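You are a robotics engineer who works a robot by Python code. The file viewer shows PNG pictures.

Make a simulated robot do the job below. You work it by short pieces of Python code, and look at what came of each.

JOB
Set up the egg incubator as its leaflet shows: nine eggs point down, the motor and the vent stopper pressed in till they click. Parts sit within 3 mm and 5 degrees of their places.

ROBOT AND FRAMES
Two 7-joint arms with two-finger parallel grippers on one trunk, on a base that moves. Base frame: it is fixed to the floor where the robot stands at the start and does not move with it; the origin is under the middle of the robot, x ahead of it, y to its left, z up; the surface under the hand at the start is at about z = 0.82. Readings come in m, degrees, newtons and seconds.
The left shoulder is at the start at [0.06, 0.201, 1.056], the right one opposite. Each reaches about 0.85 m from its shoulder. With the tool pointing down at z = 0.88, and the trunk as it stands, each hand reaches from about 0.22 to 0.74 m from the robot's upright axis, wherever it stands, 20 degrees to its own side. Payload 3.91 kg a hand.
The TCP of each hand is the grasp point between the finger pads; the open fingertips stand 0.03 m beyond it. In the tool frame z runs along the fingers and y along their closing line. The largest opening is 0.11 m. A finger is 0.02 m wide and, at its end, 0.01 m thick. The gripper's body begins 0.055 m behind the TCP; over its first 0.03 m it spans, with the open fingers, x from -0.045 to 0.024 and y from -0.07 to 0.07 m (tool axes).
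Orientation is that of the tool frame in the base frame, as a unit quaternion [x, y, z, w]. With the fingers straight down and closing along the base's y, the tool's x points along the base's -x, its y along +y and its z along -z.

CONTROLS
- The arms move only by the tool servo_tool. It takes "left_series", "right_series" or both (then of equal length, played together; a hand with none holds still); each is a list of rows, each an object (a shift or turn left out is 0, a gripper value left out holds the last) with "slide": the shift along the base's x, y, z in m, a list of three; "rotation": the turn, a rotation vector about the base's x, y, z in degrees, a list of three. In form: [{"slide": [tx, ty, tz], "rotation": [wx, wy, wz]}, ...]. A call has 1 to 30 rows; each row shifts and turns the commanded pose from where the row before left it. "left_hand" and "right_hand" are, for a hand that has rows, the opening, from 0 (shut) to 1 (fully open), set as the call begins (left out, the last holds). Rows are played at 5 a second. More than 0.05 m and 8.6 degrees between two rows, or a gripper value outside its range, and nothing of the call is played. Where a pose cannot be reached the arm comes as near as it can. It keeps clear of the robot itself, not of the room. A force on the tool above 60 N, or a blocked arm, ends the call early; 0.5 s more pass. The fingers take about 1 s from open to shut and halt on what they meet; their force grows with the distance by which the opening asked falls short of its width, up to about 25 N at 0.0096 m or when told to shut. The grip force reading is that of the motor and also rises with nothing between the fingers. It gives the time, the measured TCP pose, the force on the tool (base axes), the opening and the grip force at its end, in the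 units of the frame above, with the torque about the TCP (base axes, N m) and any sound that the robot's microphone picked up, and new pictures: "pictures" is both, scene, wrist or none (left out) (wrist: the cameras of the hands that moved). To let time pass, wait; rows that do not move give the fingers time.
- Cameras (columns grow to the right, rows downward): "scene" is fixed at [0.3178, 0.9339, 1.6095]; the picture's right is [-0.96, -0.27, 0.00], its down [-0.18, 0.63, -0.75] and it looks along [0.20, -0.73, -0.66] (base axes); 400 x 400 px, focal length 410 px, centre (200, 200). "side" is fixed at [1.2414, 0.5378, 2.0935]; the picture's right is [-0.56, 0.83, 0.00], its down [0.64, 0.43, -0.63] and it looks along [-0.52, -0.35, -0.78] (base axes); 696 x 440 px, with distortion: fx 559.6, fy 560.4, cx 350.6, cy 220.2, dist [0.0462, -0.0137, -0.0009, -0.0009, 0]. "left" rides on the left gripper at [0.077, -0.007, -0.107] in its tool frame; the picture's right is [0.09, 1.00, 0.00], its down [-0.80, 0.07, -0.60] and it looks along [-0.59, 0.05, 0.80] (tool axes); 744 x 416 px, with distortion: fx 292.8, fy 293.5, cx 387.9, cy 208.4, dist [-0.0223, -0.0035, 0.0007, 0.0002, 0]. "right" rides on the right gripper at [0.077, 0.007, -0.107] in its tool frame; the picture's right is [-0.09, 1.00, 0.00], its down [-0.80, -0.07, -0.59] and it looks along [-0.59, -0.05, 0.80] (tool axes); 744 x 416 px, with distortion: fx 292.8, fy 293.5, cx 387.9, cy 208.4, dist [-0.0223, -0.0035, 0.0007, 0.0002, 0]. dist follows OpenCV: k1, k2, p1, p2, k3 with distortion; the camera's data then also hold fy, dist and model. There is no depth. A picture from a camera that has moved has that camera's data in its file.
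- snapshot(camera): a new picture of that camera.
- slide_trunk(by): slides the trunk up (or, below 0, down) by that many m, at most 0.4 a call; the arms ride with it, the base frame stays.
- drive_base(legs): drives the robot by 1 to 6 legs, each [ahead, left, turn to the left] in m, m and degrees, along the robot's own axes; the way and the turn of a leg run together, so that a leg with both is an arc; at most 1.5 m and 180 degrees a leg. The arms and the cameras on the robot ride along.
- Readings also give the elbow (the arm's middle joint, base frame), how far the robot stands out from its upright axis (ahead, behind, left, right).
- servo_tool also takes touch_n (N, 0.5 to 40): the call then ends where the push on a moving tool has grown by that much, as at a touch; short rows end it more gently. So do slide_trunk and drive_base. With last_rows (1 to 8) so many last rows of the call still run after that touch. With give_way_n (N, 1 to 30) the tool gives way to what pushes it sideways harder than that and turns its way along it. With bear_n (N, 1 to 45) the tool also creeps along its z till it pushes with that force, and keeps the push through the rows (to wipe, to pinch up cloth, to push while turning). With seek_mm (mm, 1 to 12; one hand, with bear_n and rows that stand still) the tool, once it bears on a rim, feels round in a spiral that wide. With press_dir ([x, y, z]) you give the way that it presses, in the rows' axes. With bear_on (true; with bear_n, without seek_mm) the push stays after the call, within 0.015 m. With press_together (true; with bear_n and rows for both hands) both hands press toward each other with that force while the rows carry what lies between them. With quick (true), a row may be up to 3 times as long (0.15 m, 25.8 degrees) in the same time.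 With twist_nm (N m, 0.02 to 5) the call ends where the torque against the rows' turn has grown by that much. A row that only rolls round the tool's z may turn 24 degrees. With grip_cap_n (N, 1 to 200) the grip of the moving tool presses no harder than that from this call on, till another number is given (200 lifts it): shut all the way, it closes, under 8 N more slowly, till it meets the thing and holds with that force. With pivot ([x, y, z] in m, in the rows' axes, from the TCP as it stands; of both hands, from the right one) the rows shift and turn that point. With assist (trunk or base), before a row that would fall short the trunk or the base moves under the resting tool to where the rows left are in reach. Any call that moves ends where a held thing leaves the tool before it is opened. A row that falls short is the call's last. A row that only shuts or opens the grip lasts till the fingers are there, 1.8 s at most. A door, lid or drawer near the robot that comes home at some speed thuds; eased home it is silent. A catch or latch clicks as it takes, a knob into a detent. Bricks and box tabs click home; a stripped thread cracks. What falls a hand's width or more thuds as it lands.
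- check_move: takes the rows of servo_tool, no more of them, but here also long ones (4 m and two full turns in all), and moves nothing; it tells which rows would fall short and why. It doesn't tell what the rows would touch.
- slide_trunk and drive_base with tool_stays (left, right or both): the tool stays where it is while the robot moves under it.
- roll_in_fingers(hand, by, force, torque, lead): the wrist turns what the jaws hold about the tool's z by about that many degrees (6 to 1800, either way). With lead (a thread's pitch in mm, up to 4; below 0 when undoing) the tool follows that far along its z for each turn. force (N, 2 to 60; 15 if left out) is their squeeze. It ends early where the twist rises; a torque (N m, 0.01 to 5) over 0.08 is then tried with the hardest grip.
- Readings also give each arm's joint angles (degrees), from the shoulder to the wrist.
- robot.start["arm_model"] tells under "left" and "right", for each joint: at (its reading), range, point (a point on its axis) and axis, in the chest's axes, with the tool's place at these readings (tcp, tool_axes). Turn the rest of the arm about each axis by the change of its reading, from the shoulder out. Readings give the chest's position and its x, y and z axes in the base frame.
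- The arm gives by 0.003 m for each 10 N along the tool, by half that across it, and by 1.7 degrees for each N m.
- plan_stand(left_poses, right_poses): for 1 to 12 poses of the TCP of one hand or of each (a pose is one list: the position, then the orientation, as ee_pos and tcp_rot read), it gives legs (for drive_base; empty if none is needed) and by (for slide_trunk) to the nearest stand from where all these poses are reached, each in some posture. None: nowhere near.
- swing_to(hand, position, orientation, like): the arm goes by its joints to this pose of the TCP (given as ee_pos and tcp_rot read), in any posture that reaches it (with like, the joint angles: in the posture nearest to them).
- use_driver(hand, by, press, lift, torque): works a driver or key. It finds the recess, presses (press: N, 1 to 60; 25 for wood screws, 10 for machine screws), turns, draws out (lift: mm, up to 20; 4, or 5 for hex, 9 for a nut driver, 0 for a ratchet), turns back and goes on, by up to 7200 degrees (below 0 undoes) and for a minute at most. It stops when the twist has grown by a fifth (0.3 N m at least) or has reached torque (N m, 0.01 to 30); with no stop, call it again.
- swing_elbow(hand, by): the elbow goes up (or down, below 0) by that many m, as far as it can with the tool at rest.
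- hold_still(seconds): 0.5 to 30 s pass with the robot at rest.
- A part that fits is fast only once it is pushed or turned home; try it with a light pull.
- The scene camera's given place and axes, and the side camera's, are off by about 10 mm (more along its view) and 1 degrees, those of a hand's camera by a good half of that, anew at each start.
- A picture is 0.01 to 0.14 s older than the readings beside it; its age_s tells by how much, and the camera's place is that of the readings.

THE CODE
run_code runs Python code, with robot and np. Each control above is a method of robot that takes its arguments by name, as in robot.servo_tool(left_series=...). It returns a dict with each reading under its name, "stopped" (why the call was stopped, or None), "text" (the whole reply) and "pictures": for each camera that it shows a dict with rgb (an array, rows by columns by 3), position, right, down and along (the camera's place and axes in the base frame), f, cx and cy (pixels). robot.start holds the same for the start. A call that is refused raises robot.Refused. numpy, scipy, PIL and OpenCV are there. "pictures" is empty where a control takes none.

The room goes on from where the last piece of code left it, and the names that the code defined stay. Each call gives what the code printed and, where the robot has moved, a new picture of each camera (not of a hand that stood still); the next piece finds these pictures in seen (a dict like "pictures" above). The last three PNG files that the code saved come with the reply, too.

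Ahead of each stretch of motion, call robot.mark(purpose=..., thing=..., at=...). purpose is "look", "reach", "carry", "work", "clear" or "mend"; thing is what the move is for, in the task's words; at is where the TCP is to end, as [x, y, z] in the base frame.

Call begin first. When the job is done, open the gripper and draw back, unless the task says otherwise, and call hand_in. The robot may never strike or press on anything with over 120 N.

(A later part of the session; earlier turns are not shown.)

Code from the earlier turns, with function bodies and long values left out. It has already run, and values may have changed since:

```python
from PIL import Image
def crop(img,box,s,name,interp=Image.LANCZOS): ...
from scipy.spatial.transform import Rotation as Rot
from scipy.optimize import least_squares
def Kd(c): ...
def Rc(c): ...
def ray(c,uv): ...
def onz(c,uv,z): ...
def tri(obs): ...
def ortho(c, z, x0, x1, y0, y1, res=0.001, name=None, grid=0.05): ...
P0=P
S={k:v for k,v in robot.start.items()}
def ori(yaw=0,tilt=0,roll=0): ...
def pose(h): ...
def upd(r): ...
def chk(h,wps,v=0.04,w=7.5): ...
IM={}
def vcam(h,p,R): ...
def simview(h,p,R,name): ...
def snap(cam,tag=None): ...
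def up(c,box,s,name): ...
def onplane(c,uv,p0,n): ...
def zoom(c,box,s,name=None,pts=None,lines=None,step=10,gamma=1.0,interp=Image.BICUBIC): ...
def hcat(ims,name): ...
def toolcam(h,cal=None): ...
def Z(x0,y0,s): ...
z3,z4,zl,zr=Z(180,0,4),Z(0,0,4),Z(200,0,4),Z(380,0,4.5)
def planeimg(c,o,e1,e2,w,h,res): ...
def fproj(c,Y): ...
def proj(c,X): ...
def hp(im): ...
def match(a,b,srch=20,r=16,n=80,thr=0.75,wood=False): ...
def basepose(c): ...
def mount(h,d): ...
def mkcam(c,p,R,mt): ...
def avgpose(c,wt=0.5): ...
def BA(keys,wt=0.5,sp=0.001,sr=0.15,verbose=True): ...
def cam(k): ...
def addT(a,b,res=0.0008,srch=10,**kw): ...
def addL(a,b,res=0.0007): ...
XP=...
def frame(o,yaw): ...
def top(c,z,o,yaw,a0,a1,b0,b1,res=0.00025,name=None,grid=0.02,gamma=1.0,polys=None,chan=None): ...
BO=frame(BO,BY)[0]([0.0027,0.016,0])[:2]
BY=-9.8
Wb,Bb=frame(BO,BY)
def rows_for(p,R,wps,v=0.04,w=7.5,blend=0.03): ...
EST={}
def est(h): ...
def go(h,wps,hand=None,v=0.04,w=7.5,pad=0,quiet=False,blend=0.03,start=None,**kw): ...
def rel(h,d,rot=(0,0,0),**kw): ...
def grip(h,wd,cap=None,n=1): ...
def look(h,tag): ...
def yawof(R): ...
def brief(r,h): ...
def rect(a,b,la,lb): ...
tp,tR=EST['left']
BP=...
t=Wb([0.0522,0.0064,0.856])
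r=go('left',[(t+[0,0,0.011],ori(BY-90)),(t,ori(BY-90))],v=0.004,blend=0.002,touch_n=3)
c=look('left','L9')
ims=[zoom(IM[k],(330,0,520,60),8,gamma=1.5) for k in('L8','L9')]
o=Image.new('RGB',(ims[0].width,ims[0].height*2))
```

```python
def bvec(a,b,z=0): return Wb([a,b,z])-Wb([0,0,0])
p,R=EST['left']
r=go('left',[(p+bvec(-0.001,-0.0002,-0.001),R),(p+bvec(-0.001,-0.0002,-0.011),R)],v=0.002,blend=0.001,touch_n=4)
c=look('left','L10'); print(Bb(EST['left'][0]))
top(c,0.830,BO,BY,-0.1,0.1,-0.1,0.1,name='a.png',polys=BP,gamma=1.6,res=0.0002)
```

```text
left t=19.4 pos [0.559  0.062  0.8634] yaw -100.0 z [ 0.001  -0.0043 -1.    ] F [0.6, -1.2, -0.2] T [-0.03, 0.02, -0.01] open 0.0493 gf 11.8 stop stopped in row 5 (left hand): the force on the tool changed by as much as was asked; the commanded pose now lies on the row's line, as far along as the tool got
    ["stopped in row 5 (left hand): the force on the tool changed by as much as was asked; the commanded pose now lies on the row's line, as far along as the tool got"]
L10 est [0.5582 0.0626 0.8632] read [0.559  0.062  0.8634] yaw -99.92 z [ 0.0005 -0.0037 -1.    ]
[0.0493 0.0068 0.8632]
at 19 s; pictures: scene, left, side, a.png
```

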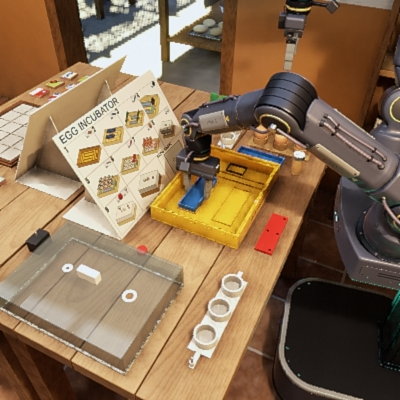

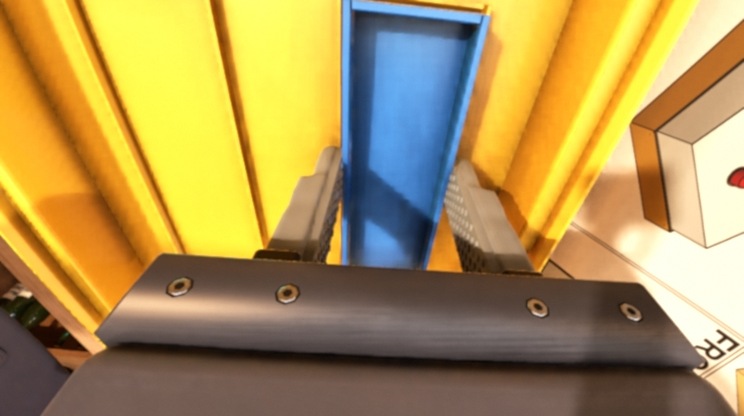

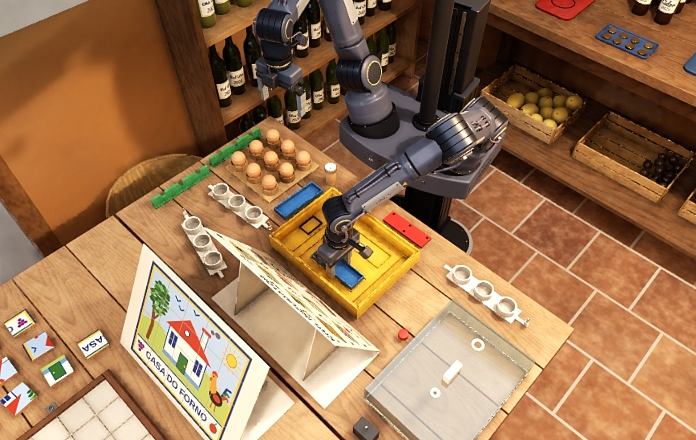

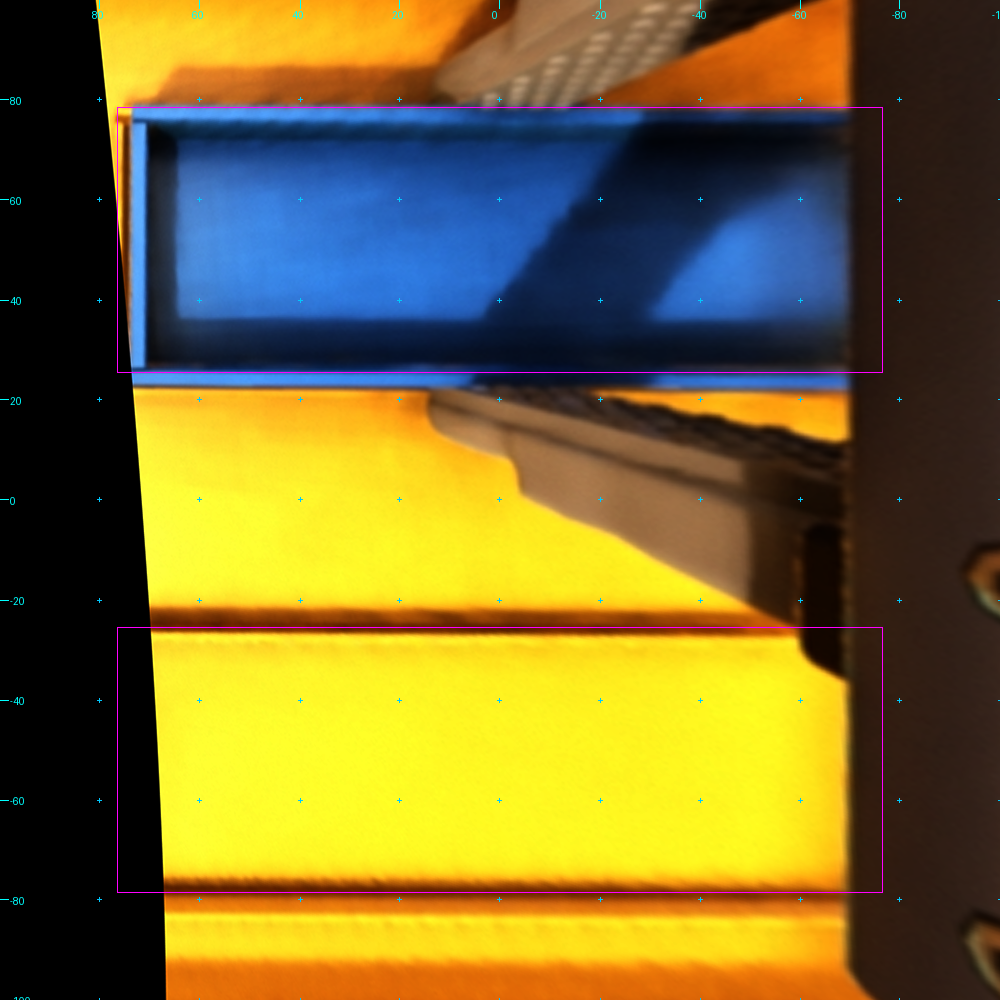

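```python
p,R=EST['left']
robot.mark(purpose='clear',thing='left water tray',at=(p+[0,0,0.09]).tolist())
r=grip('left',0.064)
r=go('left',[(p+[0,0,0.04],R,0.02),(p+bvec(0,0.02,0.095),R)],start=(p,R))
c=look('left','L11')
top(c,0.830,BO,BY,-0.12,0.12,-0.18,0.12,name='a.png',polys=BP,gamma=1.6,res=0.0002)
Q=onz(cam('ri0'),[zr(181,156),zr(351,176),zr(250,661),zr(112,646)],0.835); print(Q,Q.mean(0),np.degrees(np.arctan2(*((Q[3]+Q[2]-Q[0]-Q[1])[[1,0]]))))
top(cam('ri0'),0.835,(0,0),0,0.26,0.8,-0.56,-0.08,name='b.png',res=0.0005,grid=0.05)
```

```text
left t=20.1 pos [0.5601 0.0623 0.8634] yaw -99.8 z [-0.0002 -0.0028 -1.    ] F [0.4, 0.5, -0.2] T [0.01, 0.0, 0.0] open 0.0642 gf 0.1 stop None
left t=21.4 pos [0.5639 0.0814 0.9588] yaw -99.8 z [-0.002  -0.0069 -1.    ] F [0.2, 0.4, 0.6] T [-0.01, 0.0, -0.02] open 0.0642 gf 0.0 stop None
L11 est [0.5641 0.0811 0.9586] read [0.5639 0.0814 0.9588] yaw -99.82 z [-0.0006 -0.0059 -1.    ]
[[ 0.3447 -0.1864  0.835 ]
 [ 0.3546 -0.1379  0.835 ]
 [ 0.5027 -0.1684  0.835 ]
 [ 0.4918 -0.2165  0.835 ]] [ 0.4234 -0.1773  0.835 ] -11.591988175705296
at 21 s; pictures: scene, left, side, a.png, b.png
```

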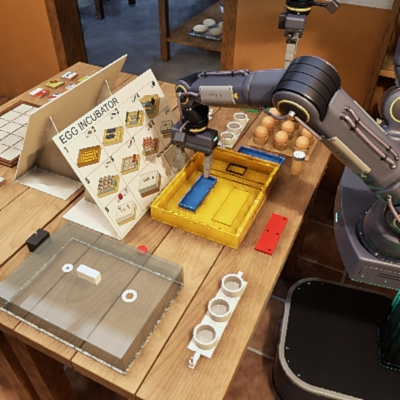

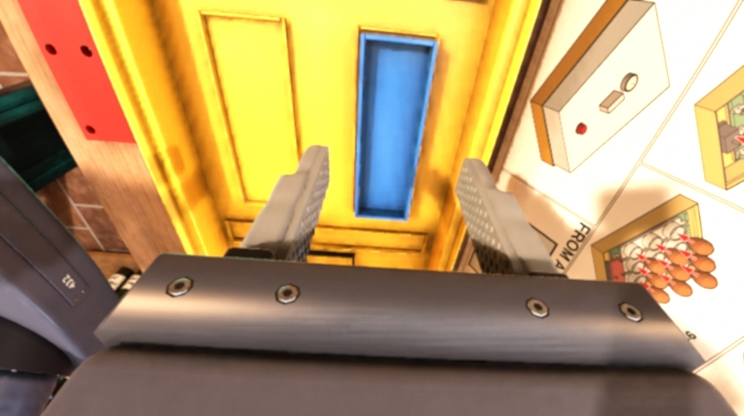

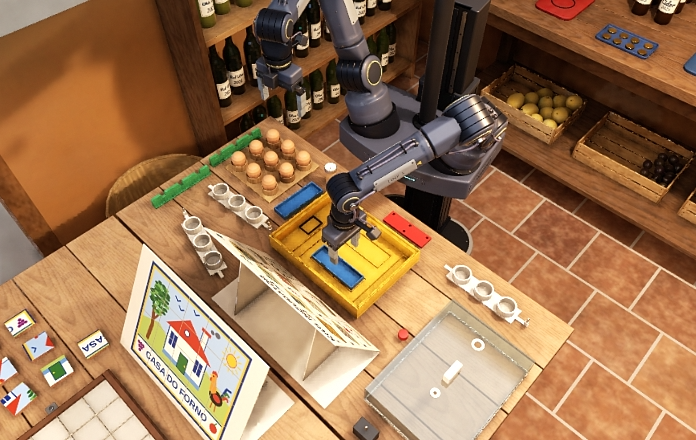

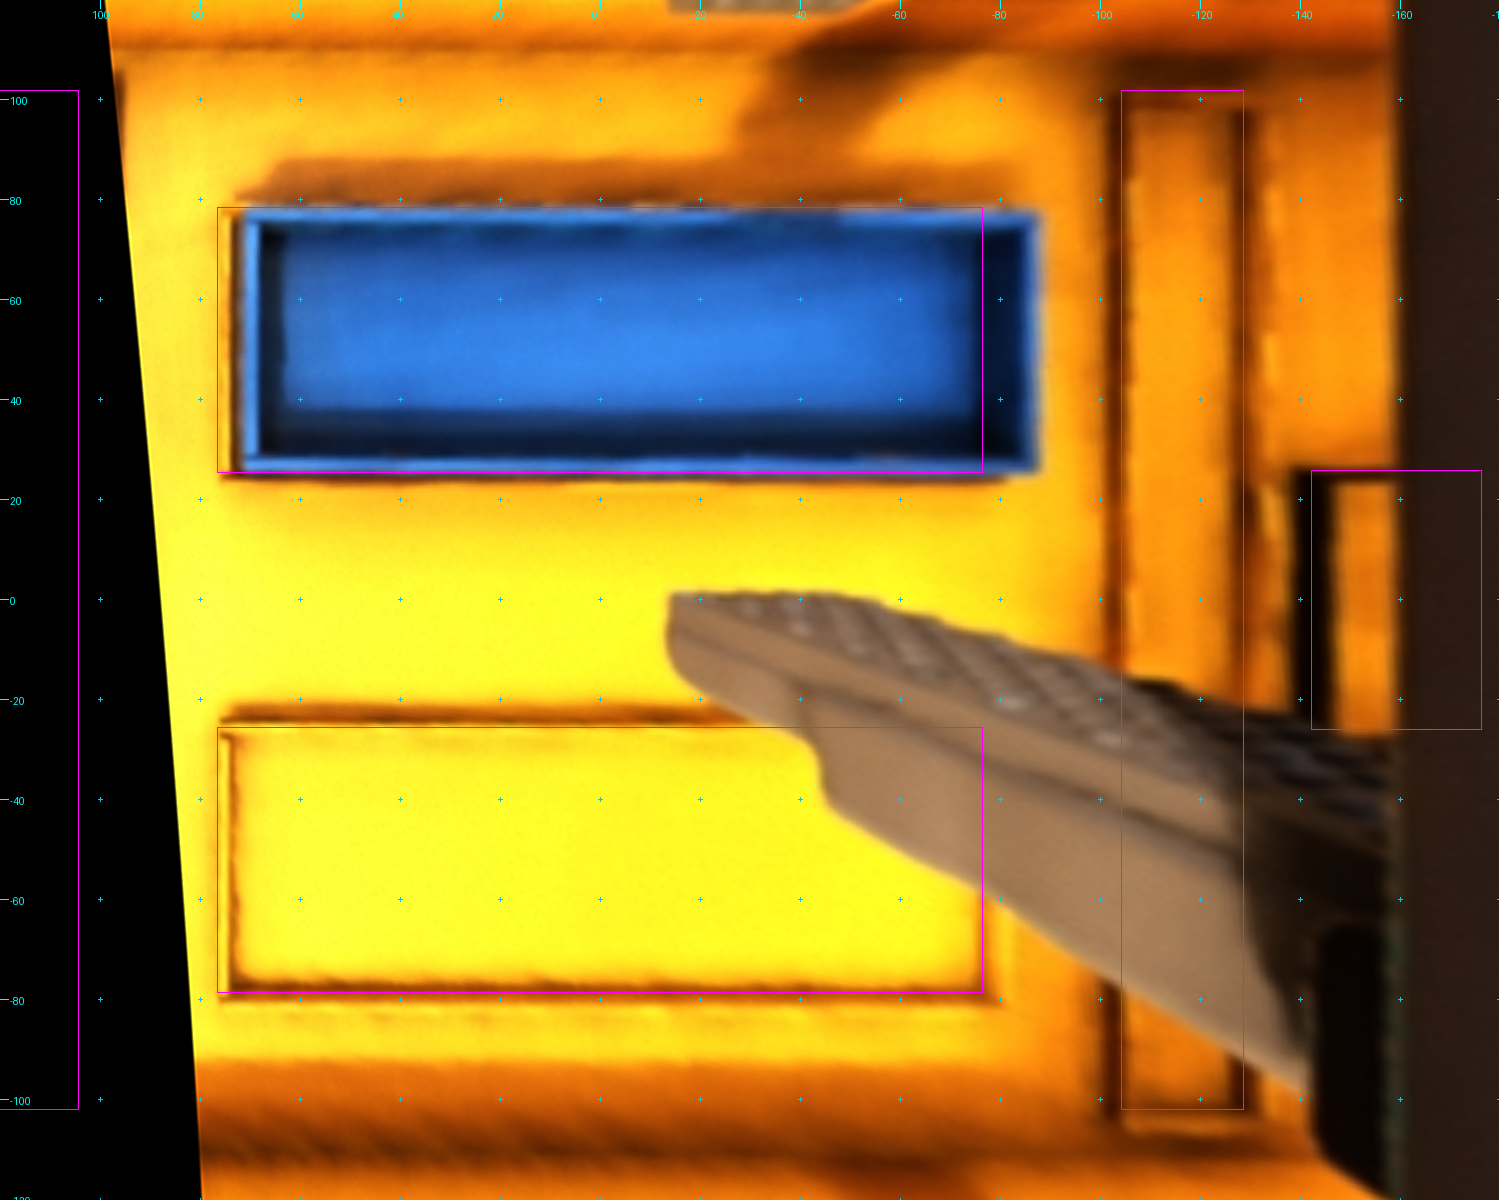

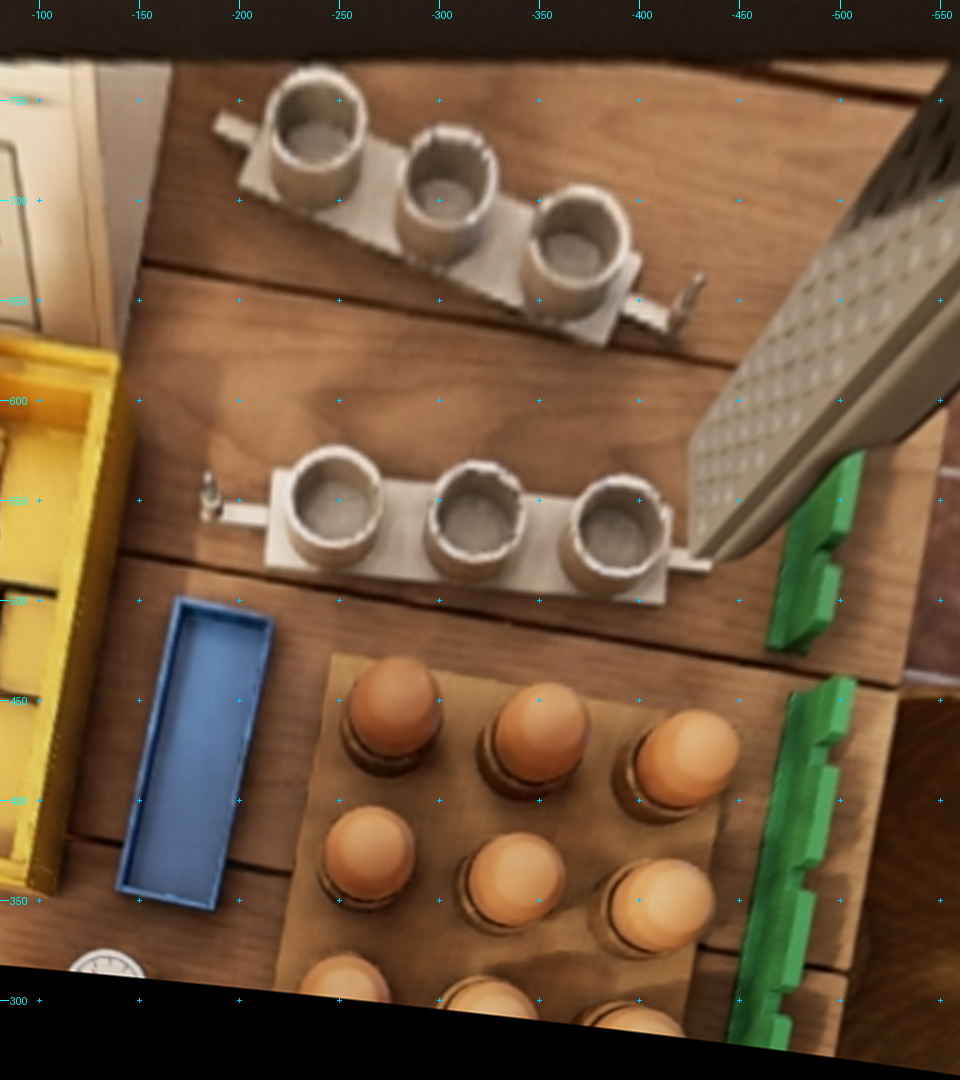

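```python
zoom(IM['si0'],(140,110,360,290),7,'a.png',step=20)
zoom(IM['sc0'],(170,85,340,215),9,'b.png',step=20)
hcat([zoom(IM['si0'],(330,230,560,440),4.5,step=20),zoom(IM['sc0'],(0,190,260,400),4.5,step=20)],'c.png')
```

```text
at 21 s; pictures: a.png, b.png
```

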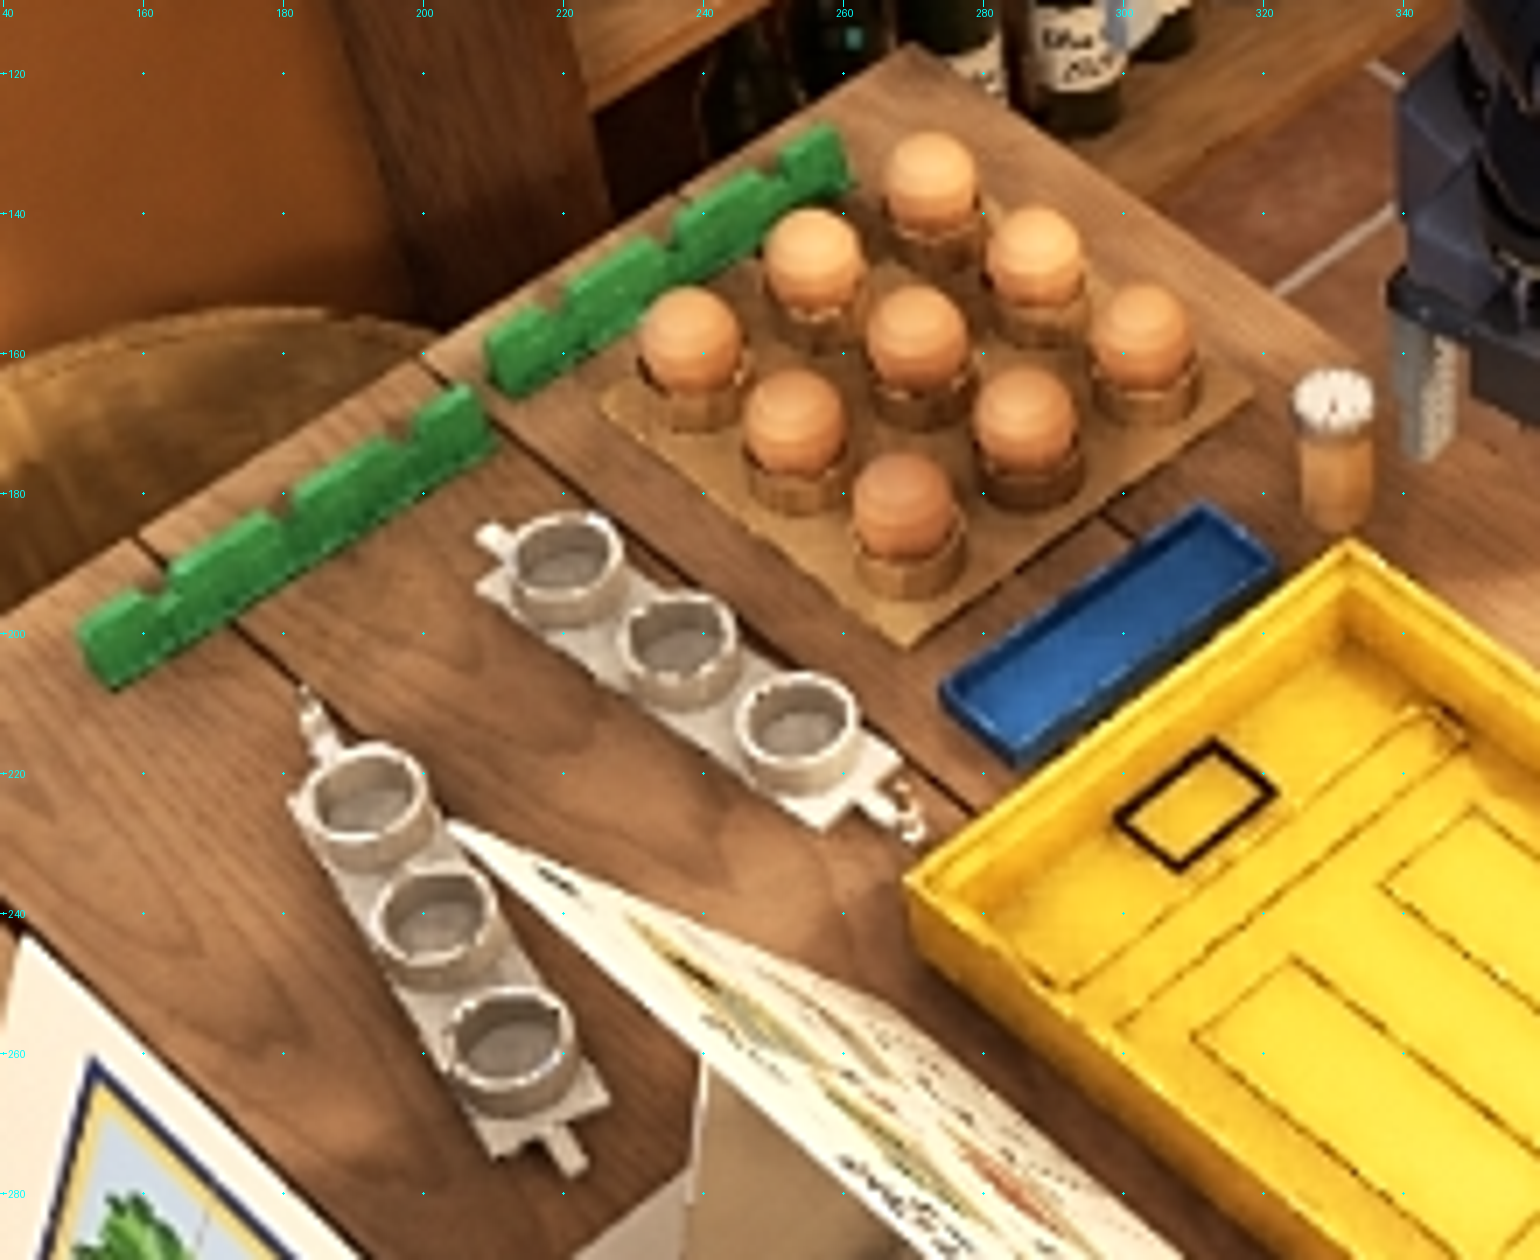

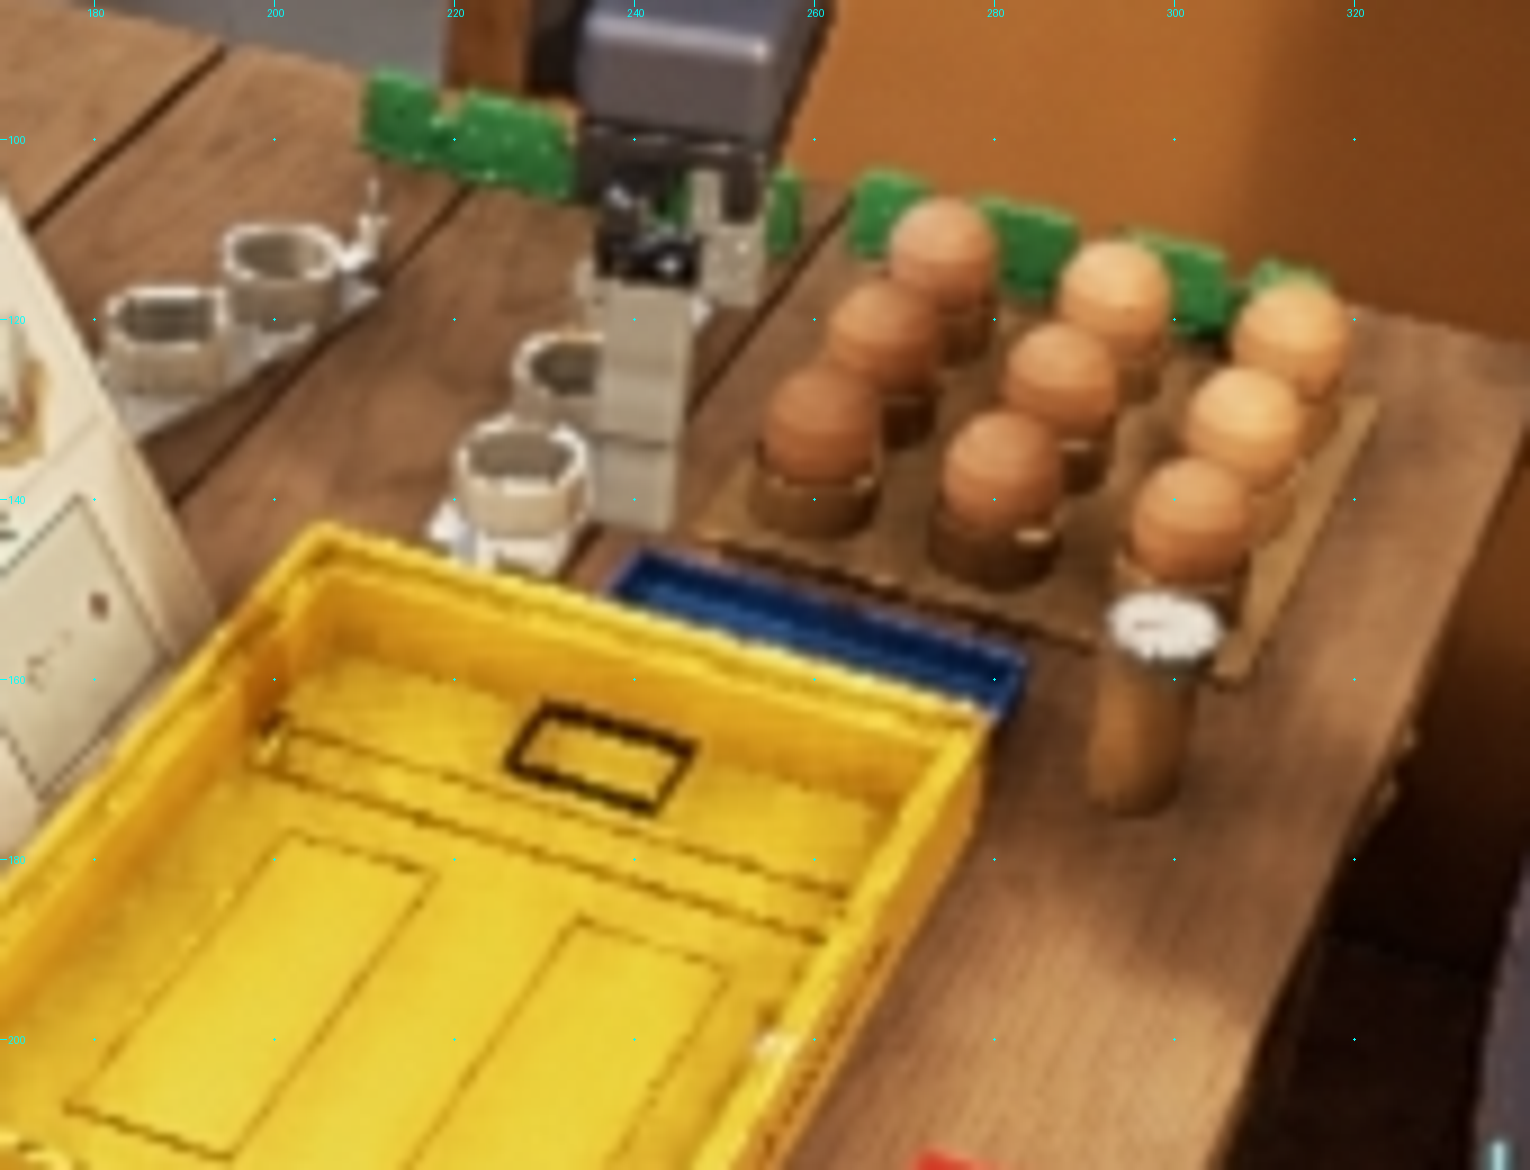

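```python
zs,zs3,zc,zc6=Z(140,110,7),Z(140,110,3),Z(170,85,9),Z(40,60,6)
bNR,bFR=onz(cam('ri0'),[zr(505,168),zr(328,927)],0.868); print(bNR,bFR,Bb(bNR),Bb(bFR),Bb(XP['bFL']),Bb(XP['bNL']))
def fitfix(c0,X,uv):
    def mk(d):
        c=dict(c0); c['position']=c0['position']+d[:3]; c['right'],c['down'],c['along']=Rc(c0)@Rot.from_rotvec(d[3:]).as_matrix().T; return c
    f=lambda d:np.r_[(proj(mk(d),X)-uv).ravel()/0.5,d[:3]/0.012,d[3:]/0.018]
    s=least_squares(f,np.zeros(6)); print(s.x,np.round(proj(mk(s.x),X)-uv,1).tolist()); return mk(s.x)
SIDE=fitfix(P0['side'],[bNR,bFR,XP['bFL'],XP['bNL'],*Q,XP['trNR'],XP['trNL'],XP['trFL'],XP['trFR'],[0.4555,-0.2465,0.822]][:-1],
  np.array([zs(1350,538),zs(904,877),zs3(652,600),zs3(841,420),zs(1205,503),zs(1279,560),zs(1018,768),zs(937,692),zs3(847,475),zs3(893,507),zs3(789,617),zs3(745,585)]))
SCN=fitfix(P0['scene'],[bNR,bFR,XP['bFL'],Q[3],Q[0],XP['trFR'],XP['trFL'],XP['dot']],np.array([zc(990,710),zc(320,523),zc6(665,873),zc(643,550),zc(1030,660),zc6(790,1043),zc6(738,1110),zc(99,604)]))
def fx(c):
    o=dict(SIDE if c['cam']=='side' else SCN); o['rgb']=c['rgb']; o['cam']=c['cam']; return o
print('thermo',tri([(SIDE,zs(1334,397)),(SCN,zc(1165,622))]))
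print('egg FL centre',tri([(SIDE,zs(903,502)),(SCN,zc(822,422))]),'egg NR',tri([(SIDE,zs(932,178)),(SCN,zc(1292,338))]))
print('motor pin',tri([(SIDE,zs3(678,953)),(SCN,(39.5,231.5))]))
for n_,a,b in [('leaf TL',(52.5,138),(140+590/3,110+708/3)),('leaf TR',(150.7,68.3),(140+190/3,110+350/3)),('leaf BL',(121,239.5),(140+718/3,110+722/3))]: print(n_,tri([(SCN,a),(SIDE,b)]))
zoom(IM['si0'],(330,280,560,440),6,'a.png',step=20)
zoom(IM['sc0'],(0,210,260,400),5,'b.png',step=20)
```

```text
[ 0.3524 -0.104   0.868 ] [ 0.5977 -0.1447  0.868 ] [-0.1252 -0.1924  0.868 ] [ 0.1235 -0.1907  0.868 ] [0.1232 0.1412 0.868 ] [-0.1241  0.1426  0.8675]
[ 0.0011  0.0185  0.0019  0.0053 -0.0072 -0.0005] [[-0.4, 0.5], [-0.1, 1.3], [0.1, -0.0], [0.4, 1.6], [-0.1, -0.0], [0.4, 0.5], [-0.7, -1.8], [0.2, -0.5], [0.1, -0.3], [-0.1, -0.6], [0.4, -0.2], [-0.2, -0.4]]
[-0.003  -0.0143 -0.0114  0.0024  0.0144  0.0096] [[0.1, 0.4], [-0.6, 0.4], [0.2, 0.5], [-0.1, -0.5], [0.1, -0.0], [-0.1, -1.2], [0.1, 0.5], [0.4, 0.1]]
thermo (array([ 0.3023, -0.1453,  0.8878]), [[0.0, 0.1], [0.0, -0.0]])
egg FL centre (array([ 0.4374, -0.275 ,  0.864 ]), [[0.0, 0.3], [0.2, -0.2]]) egg NR (array([ 0.2739, -0.3901,  0.8638]), [[0.0, 0.4], [0.3, -0.3]])
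motor pin (array([0.8814, 0.3528, 0.8665]), [[-0.6, -1.4], [-1.1, 0.9]])
leaf TL (array([0.8462, 0.2583, 1.0858]), [[-0.8, 0.7], [-0.4, -1.2]])
leaf TR (array([ 0.7725, -0.1619,  1.0844]), [[-0.1, 0.1], [-0.0, -0.2]])
leaf BL (array([0.6988, 0.279 , 0.8238]), [[0.5, -0.5], [0.3, 0.7]])
at 21 s; pictures: a.png, b.png
```

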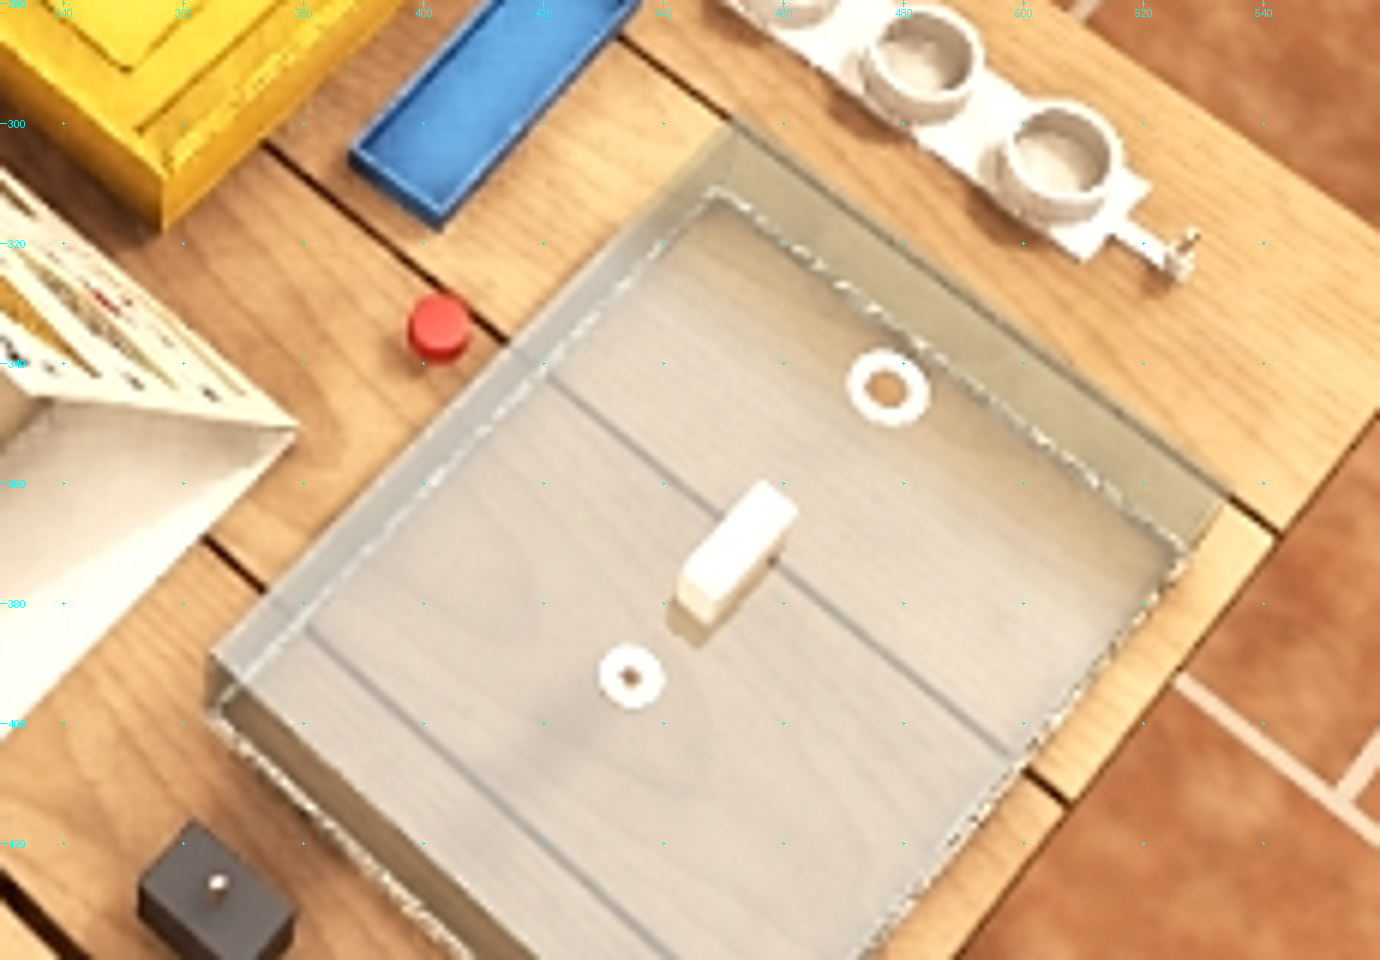

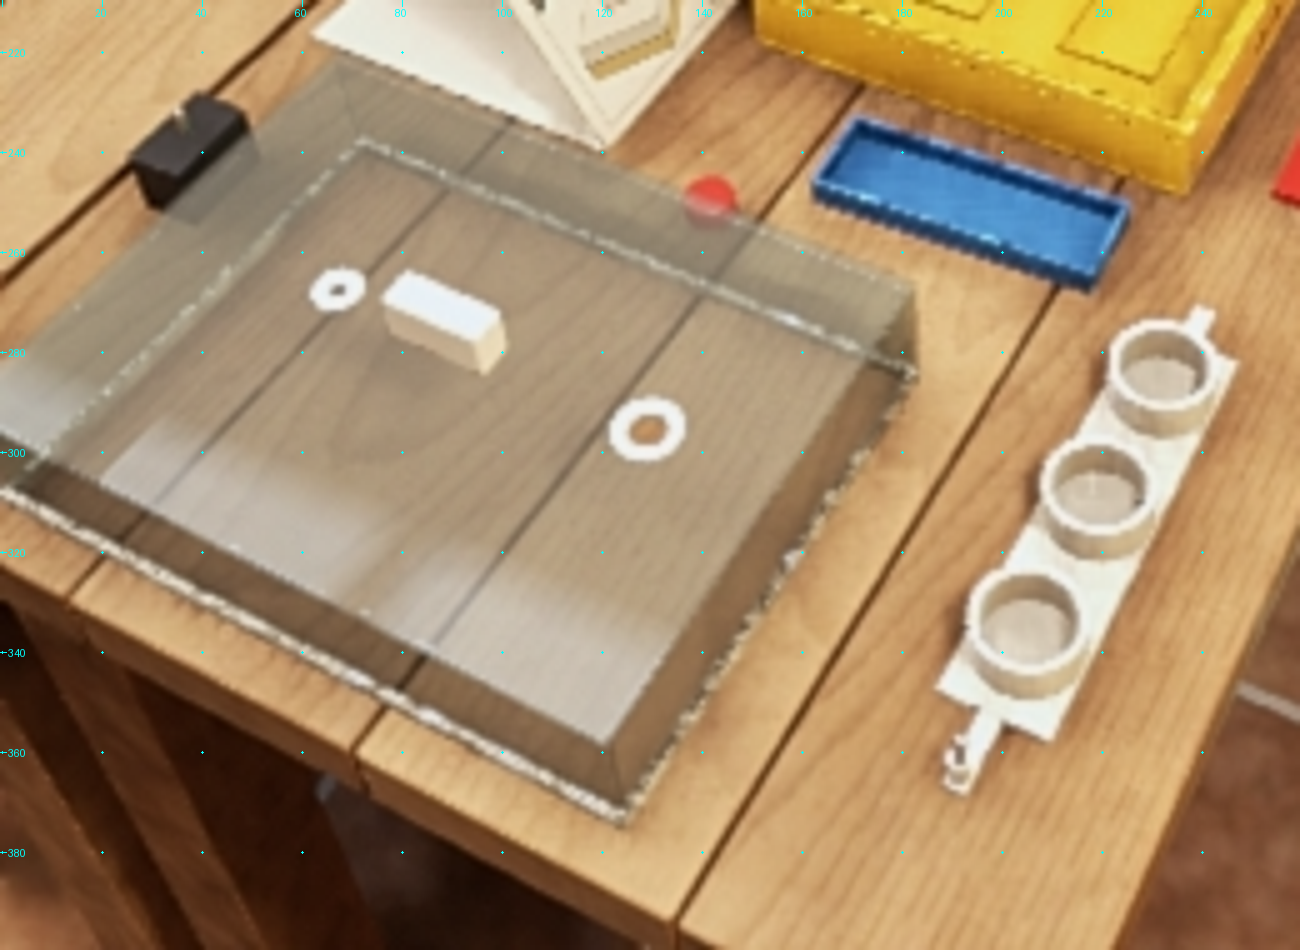

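```python
def go2(wl,wr,hl=None,hr=None,v=0.04,w=7.5,blend=0.03,**kw):
    def mk(h,wp,n=None):
        k=1.0; rows=rows_for(*est(h),wp,v,w,blend)
        return rows
    A,B=mk('left',wl),mk('right',wr); n=max(len(A),len(B))
    z={'slide':[0,0,0]}; A+=[z]*(n-len(A)); B+=[z]*(n-len(B))
    a={}
    if hl is not None: a['left_hand']=float(min(1,hl/0.11))
    if hr is not None: a['right_hand']=float(min(1,hr/0.11))
    EST.clear()
    for i in range(0,n,30):
        r=upd(robot.servo_tool(left_series=A[i:i+30],right_series=B[i:i+30],**a,**kw))
        if r.get('stopped'): break
    brief(r,'left'); brief(r,'right'); return r
Wt,_=frame((0.4234,-0.1773),-11.6); g=Wt([-0.01,0,0.8535])
robot.mark(purpose='reach',thing='right water tray',at=g.tolist())
r=go2([([0.54,0.16,1.0],ori(-65)),([0.52,0.34,1.03],ori(-10))],[(g+[-0.01,-0.005,0.125],ori(-11.6))],hl=0.075,hr=0.063,w=8.2)
cl=look('left','L12'); c=look('right','R1')
top(c,0.835,(0.4234,-0.1773),-11.6,-0.1,0.2,-0.2,0.2,name='a.png',polys=[rect(0,0,0.15,0.05)],res=0.00025)
```

```text
left t=24.6 pos [0.5186 0.3394 1.0283] yaw -10.0 z [-0.0018  0.0022 -1.    ] F [0.0, -0.6, -0.1] T [-0.02, 0.01, 0.0] open 0.0755 gf 0.1 stop None
right t=24.6 pos [ 0.4009 -0.1786  0.9782] yaw -11.5 z [-0.0018  0.0022 -1.    ] F [0.8, 0.2, 0.7] T [-0.03, 0.0, 0.01] open 0.0625 gf 0.1 stop None
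L12 est [0.5176 0.3393 1.0281] read [0.5186 0.3394 1.0283] yaw -10.00 z [-0.0026  0.001  -1.    ]
R1 est [ 0.401  -0.1789  0.9793] read [ 0.4009 -0.1786  0.9782] yaw -11.52 z [-0.0022  0.0004 -1.    ]
at 25 s; pictures: scene, right, left, side, a.png
```

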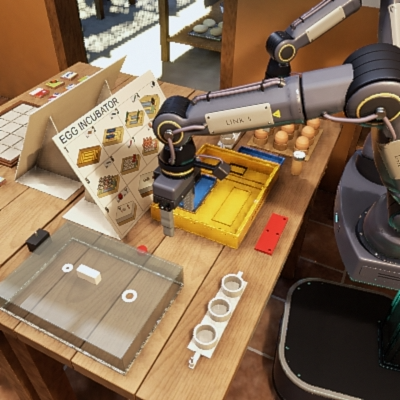

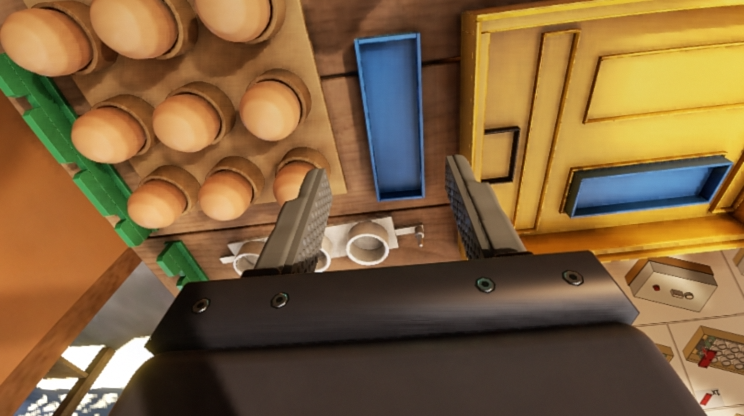

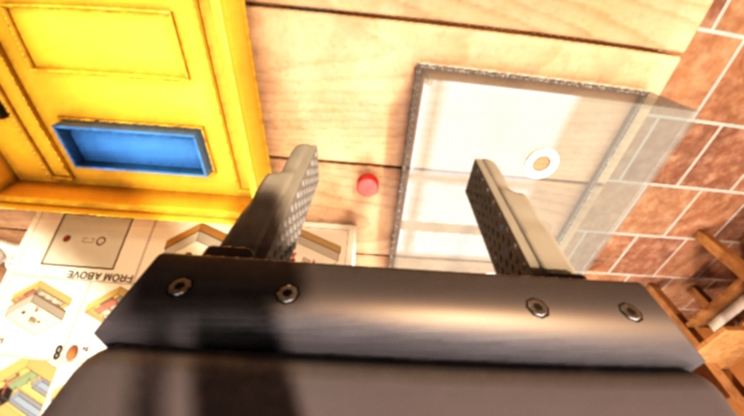

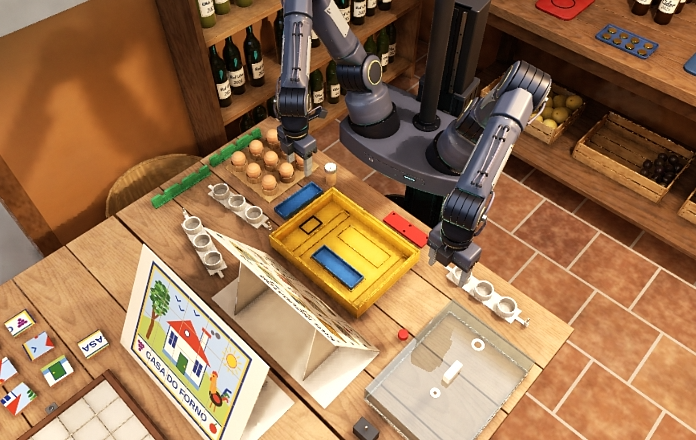

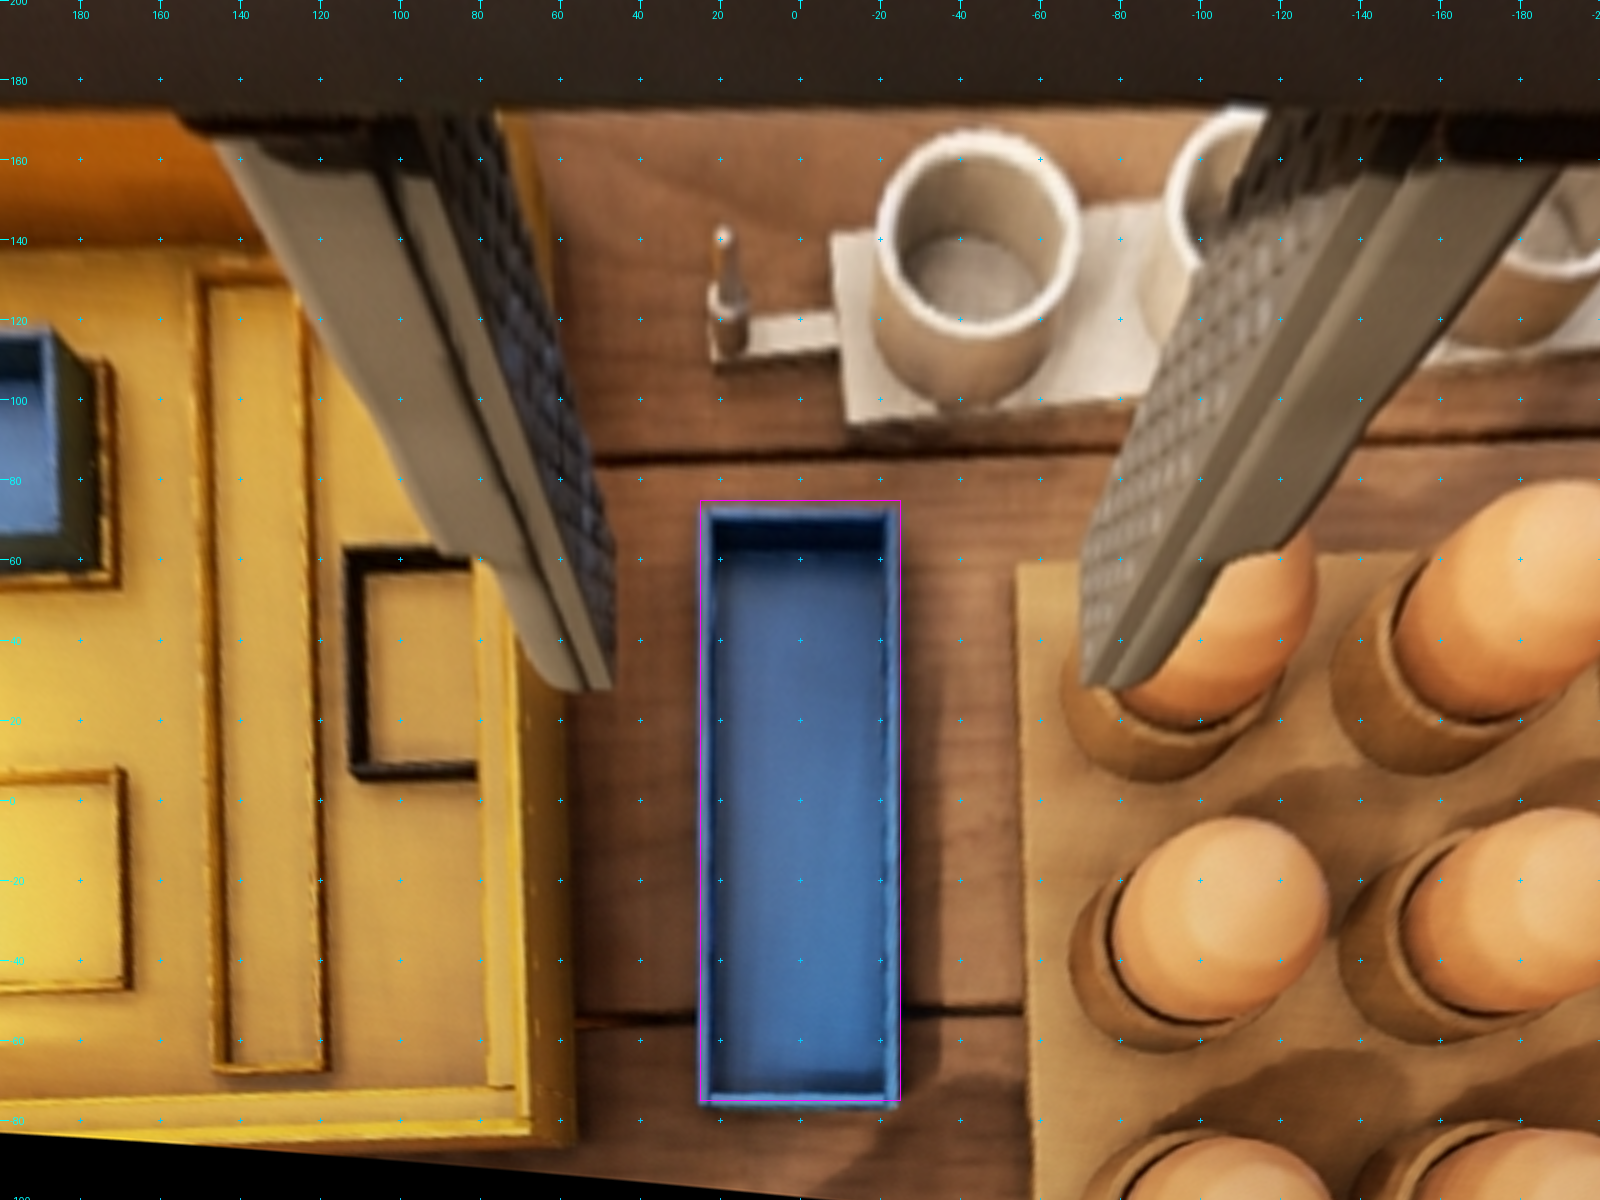

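```python
g=Wt([-0.012,0.0005,0.8535])
r=go('right',[(g+[0,0,0.06],ori(-11.6)),(g,ori(-11.6),0.02)],v=0.035)
c=look('right','R2')
top(c,0.835,g,-11.6,-0.09,0.06,-0.07,0.07,name='a.png',polys=[rect(0.01,0,0.15,0.05)],res=0.0002)
```

```text
right t=26.1 pos [ 0.4126 -0.1772  0.853 ] yaw -11.4 z [ 0.002  -0.0002 -1.    ] F [0.2, 0.4, -0.5] T [0.01, 0.02, 0.0] open 0.0625 gf 0.1 stop None
R2 est [ 0.4122 -0.1768  0.8539] read [ 0.4126 -0.1772  0.853 ] yaw -11.46 z [ 0.0019  0.0007 -1.    ]
at 26 s; pictures: scene, right, side, a.png
```

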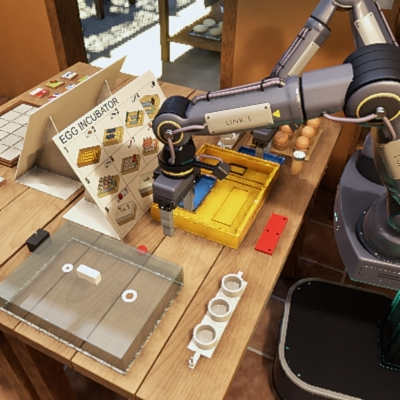

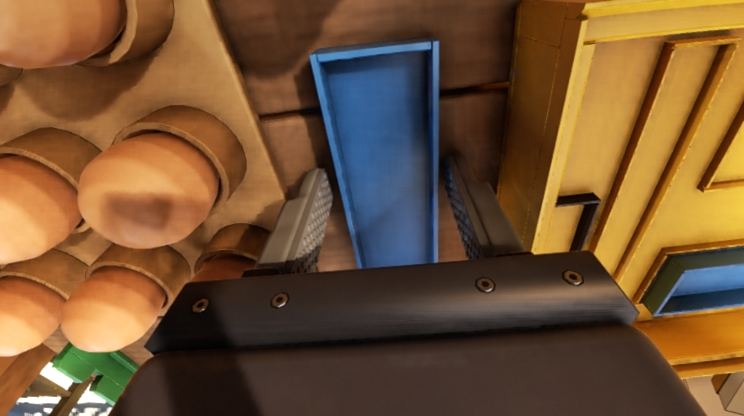

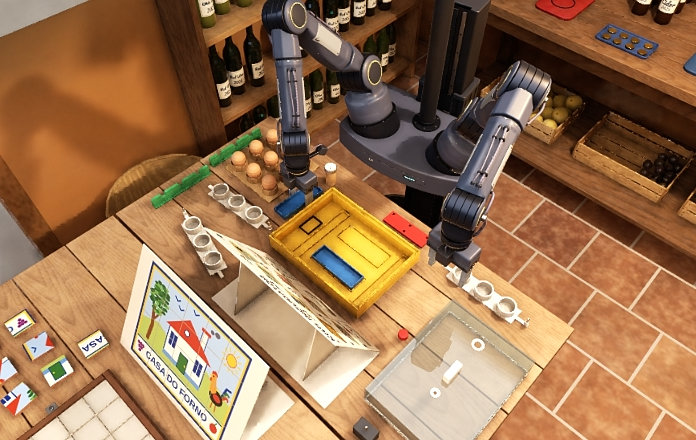

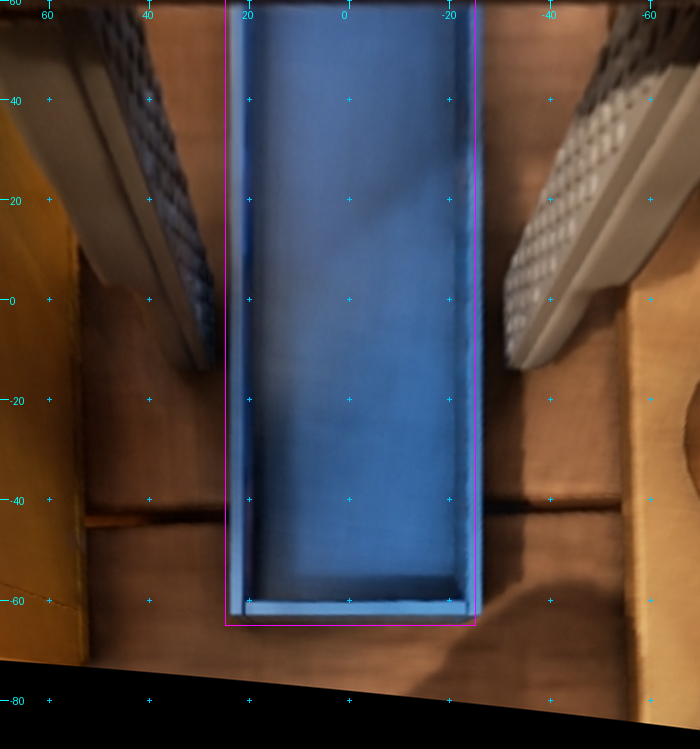

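```python
r=grip('right',0,cap=14)
c=look('right','R3'); tp,tR=EST['right']
top(c,0.835,tp,yawof(tR),-0.09,0.06,-0.07,0.07,name='a.png',polys=[rect(0.012,0,0.15,0.05)],res=0.0002)
BO=Wb([-0.0008,-0.0018,0])[:2]; Wb,Bb=frame(BO,BY)
BP=[rect(a,0,0.052,0.152) for a in(-0.052,0.052)]+[rect(0,b,0.204,0.0245) for b in(-0.1165,0.1165)]+[rect(0,-0.1593,0.052,0.034)]
t=Wb([-0.052,-0.012,0.875])
if abs(S['right_opening']-0.05)<0.003:
    robot.mark(purpose='carry',thing='right water tray',at=[t[0],t[1],0.863])
    r=go('right',[(tp+[0,0,0.095],tR,0.03),(t+[0,0,0.07],ori(BY+90)),(t,ori(BY+90),0.025)])
    c=look('right','R4'); print(Bb(EST['right'][0]),Bb(c['position']))
    top(c,0.830,BO,BY,-0.11,0.1,-0.11,0.11,name='b.png',polys=BP,res=0.0002)
```

```text
right t=27.2 pos [ 0.4123 -0.1774  0.8532] yaw -11.4 z [-0.0002 -0.002  -1.    ] F [0.1, 0.5, 0.1] T [0.03, 0.01, 0.03] open 0.0495 gf 12.1 stop None
R3 est [ 0.4126 -0.1767  0.8541] read [ 0.4123 -0.1774  0.8532] yaw -11.50 z [-0.0009 -0.0014 -1.    ]
right t=31.8 pos [0.4563 0.0601 0.8735] yaw 79.8 z [-0.001   0.0044 -1.    ] F [-0.1, 0.7, 0.0] T [-0.01, 0.01, -0.02] open 0.0495 gf 12.4 stop None
R4 est [0.4556 0.0606 0.8739] read [0.4563 0.0601 0.8735] yaw 79.78 z [-0.0001  0.0039 -1.    ]
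[-0.0507 -0.0108  0.8739] [-0.058  -0.0912  0.9812]
at 32 s; pictures: scene, right, side, a.png, b.png
```

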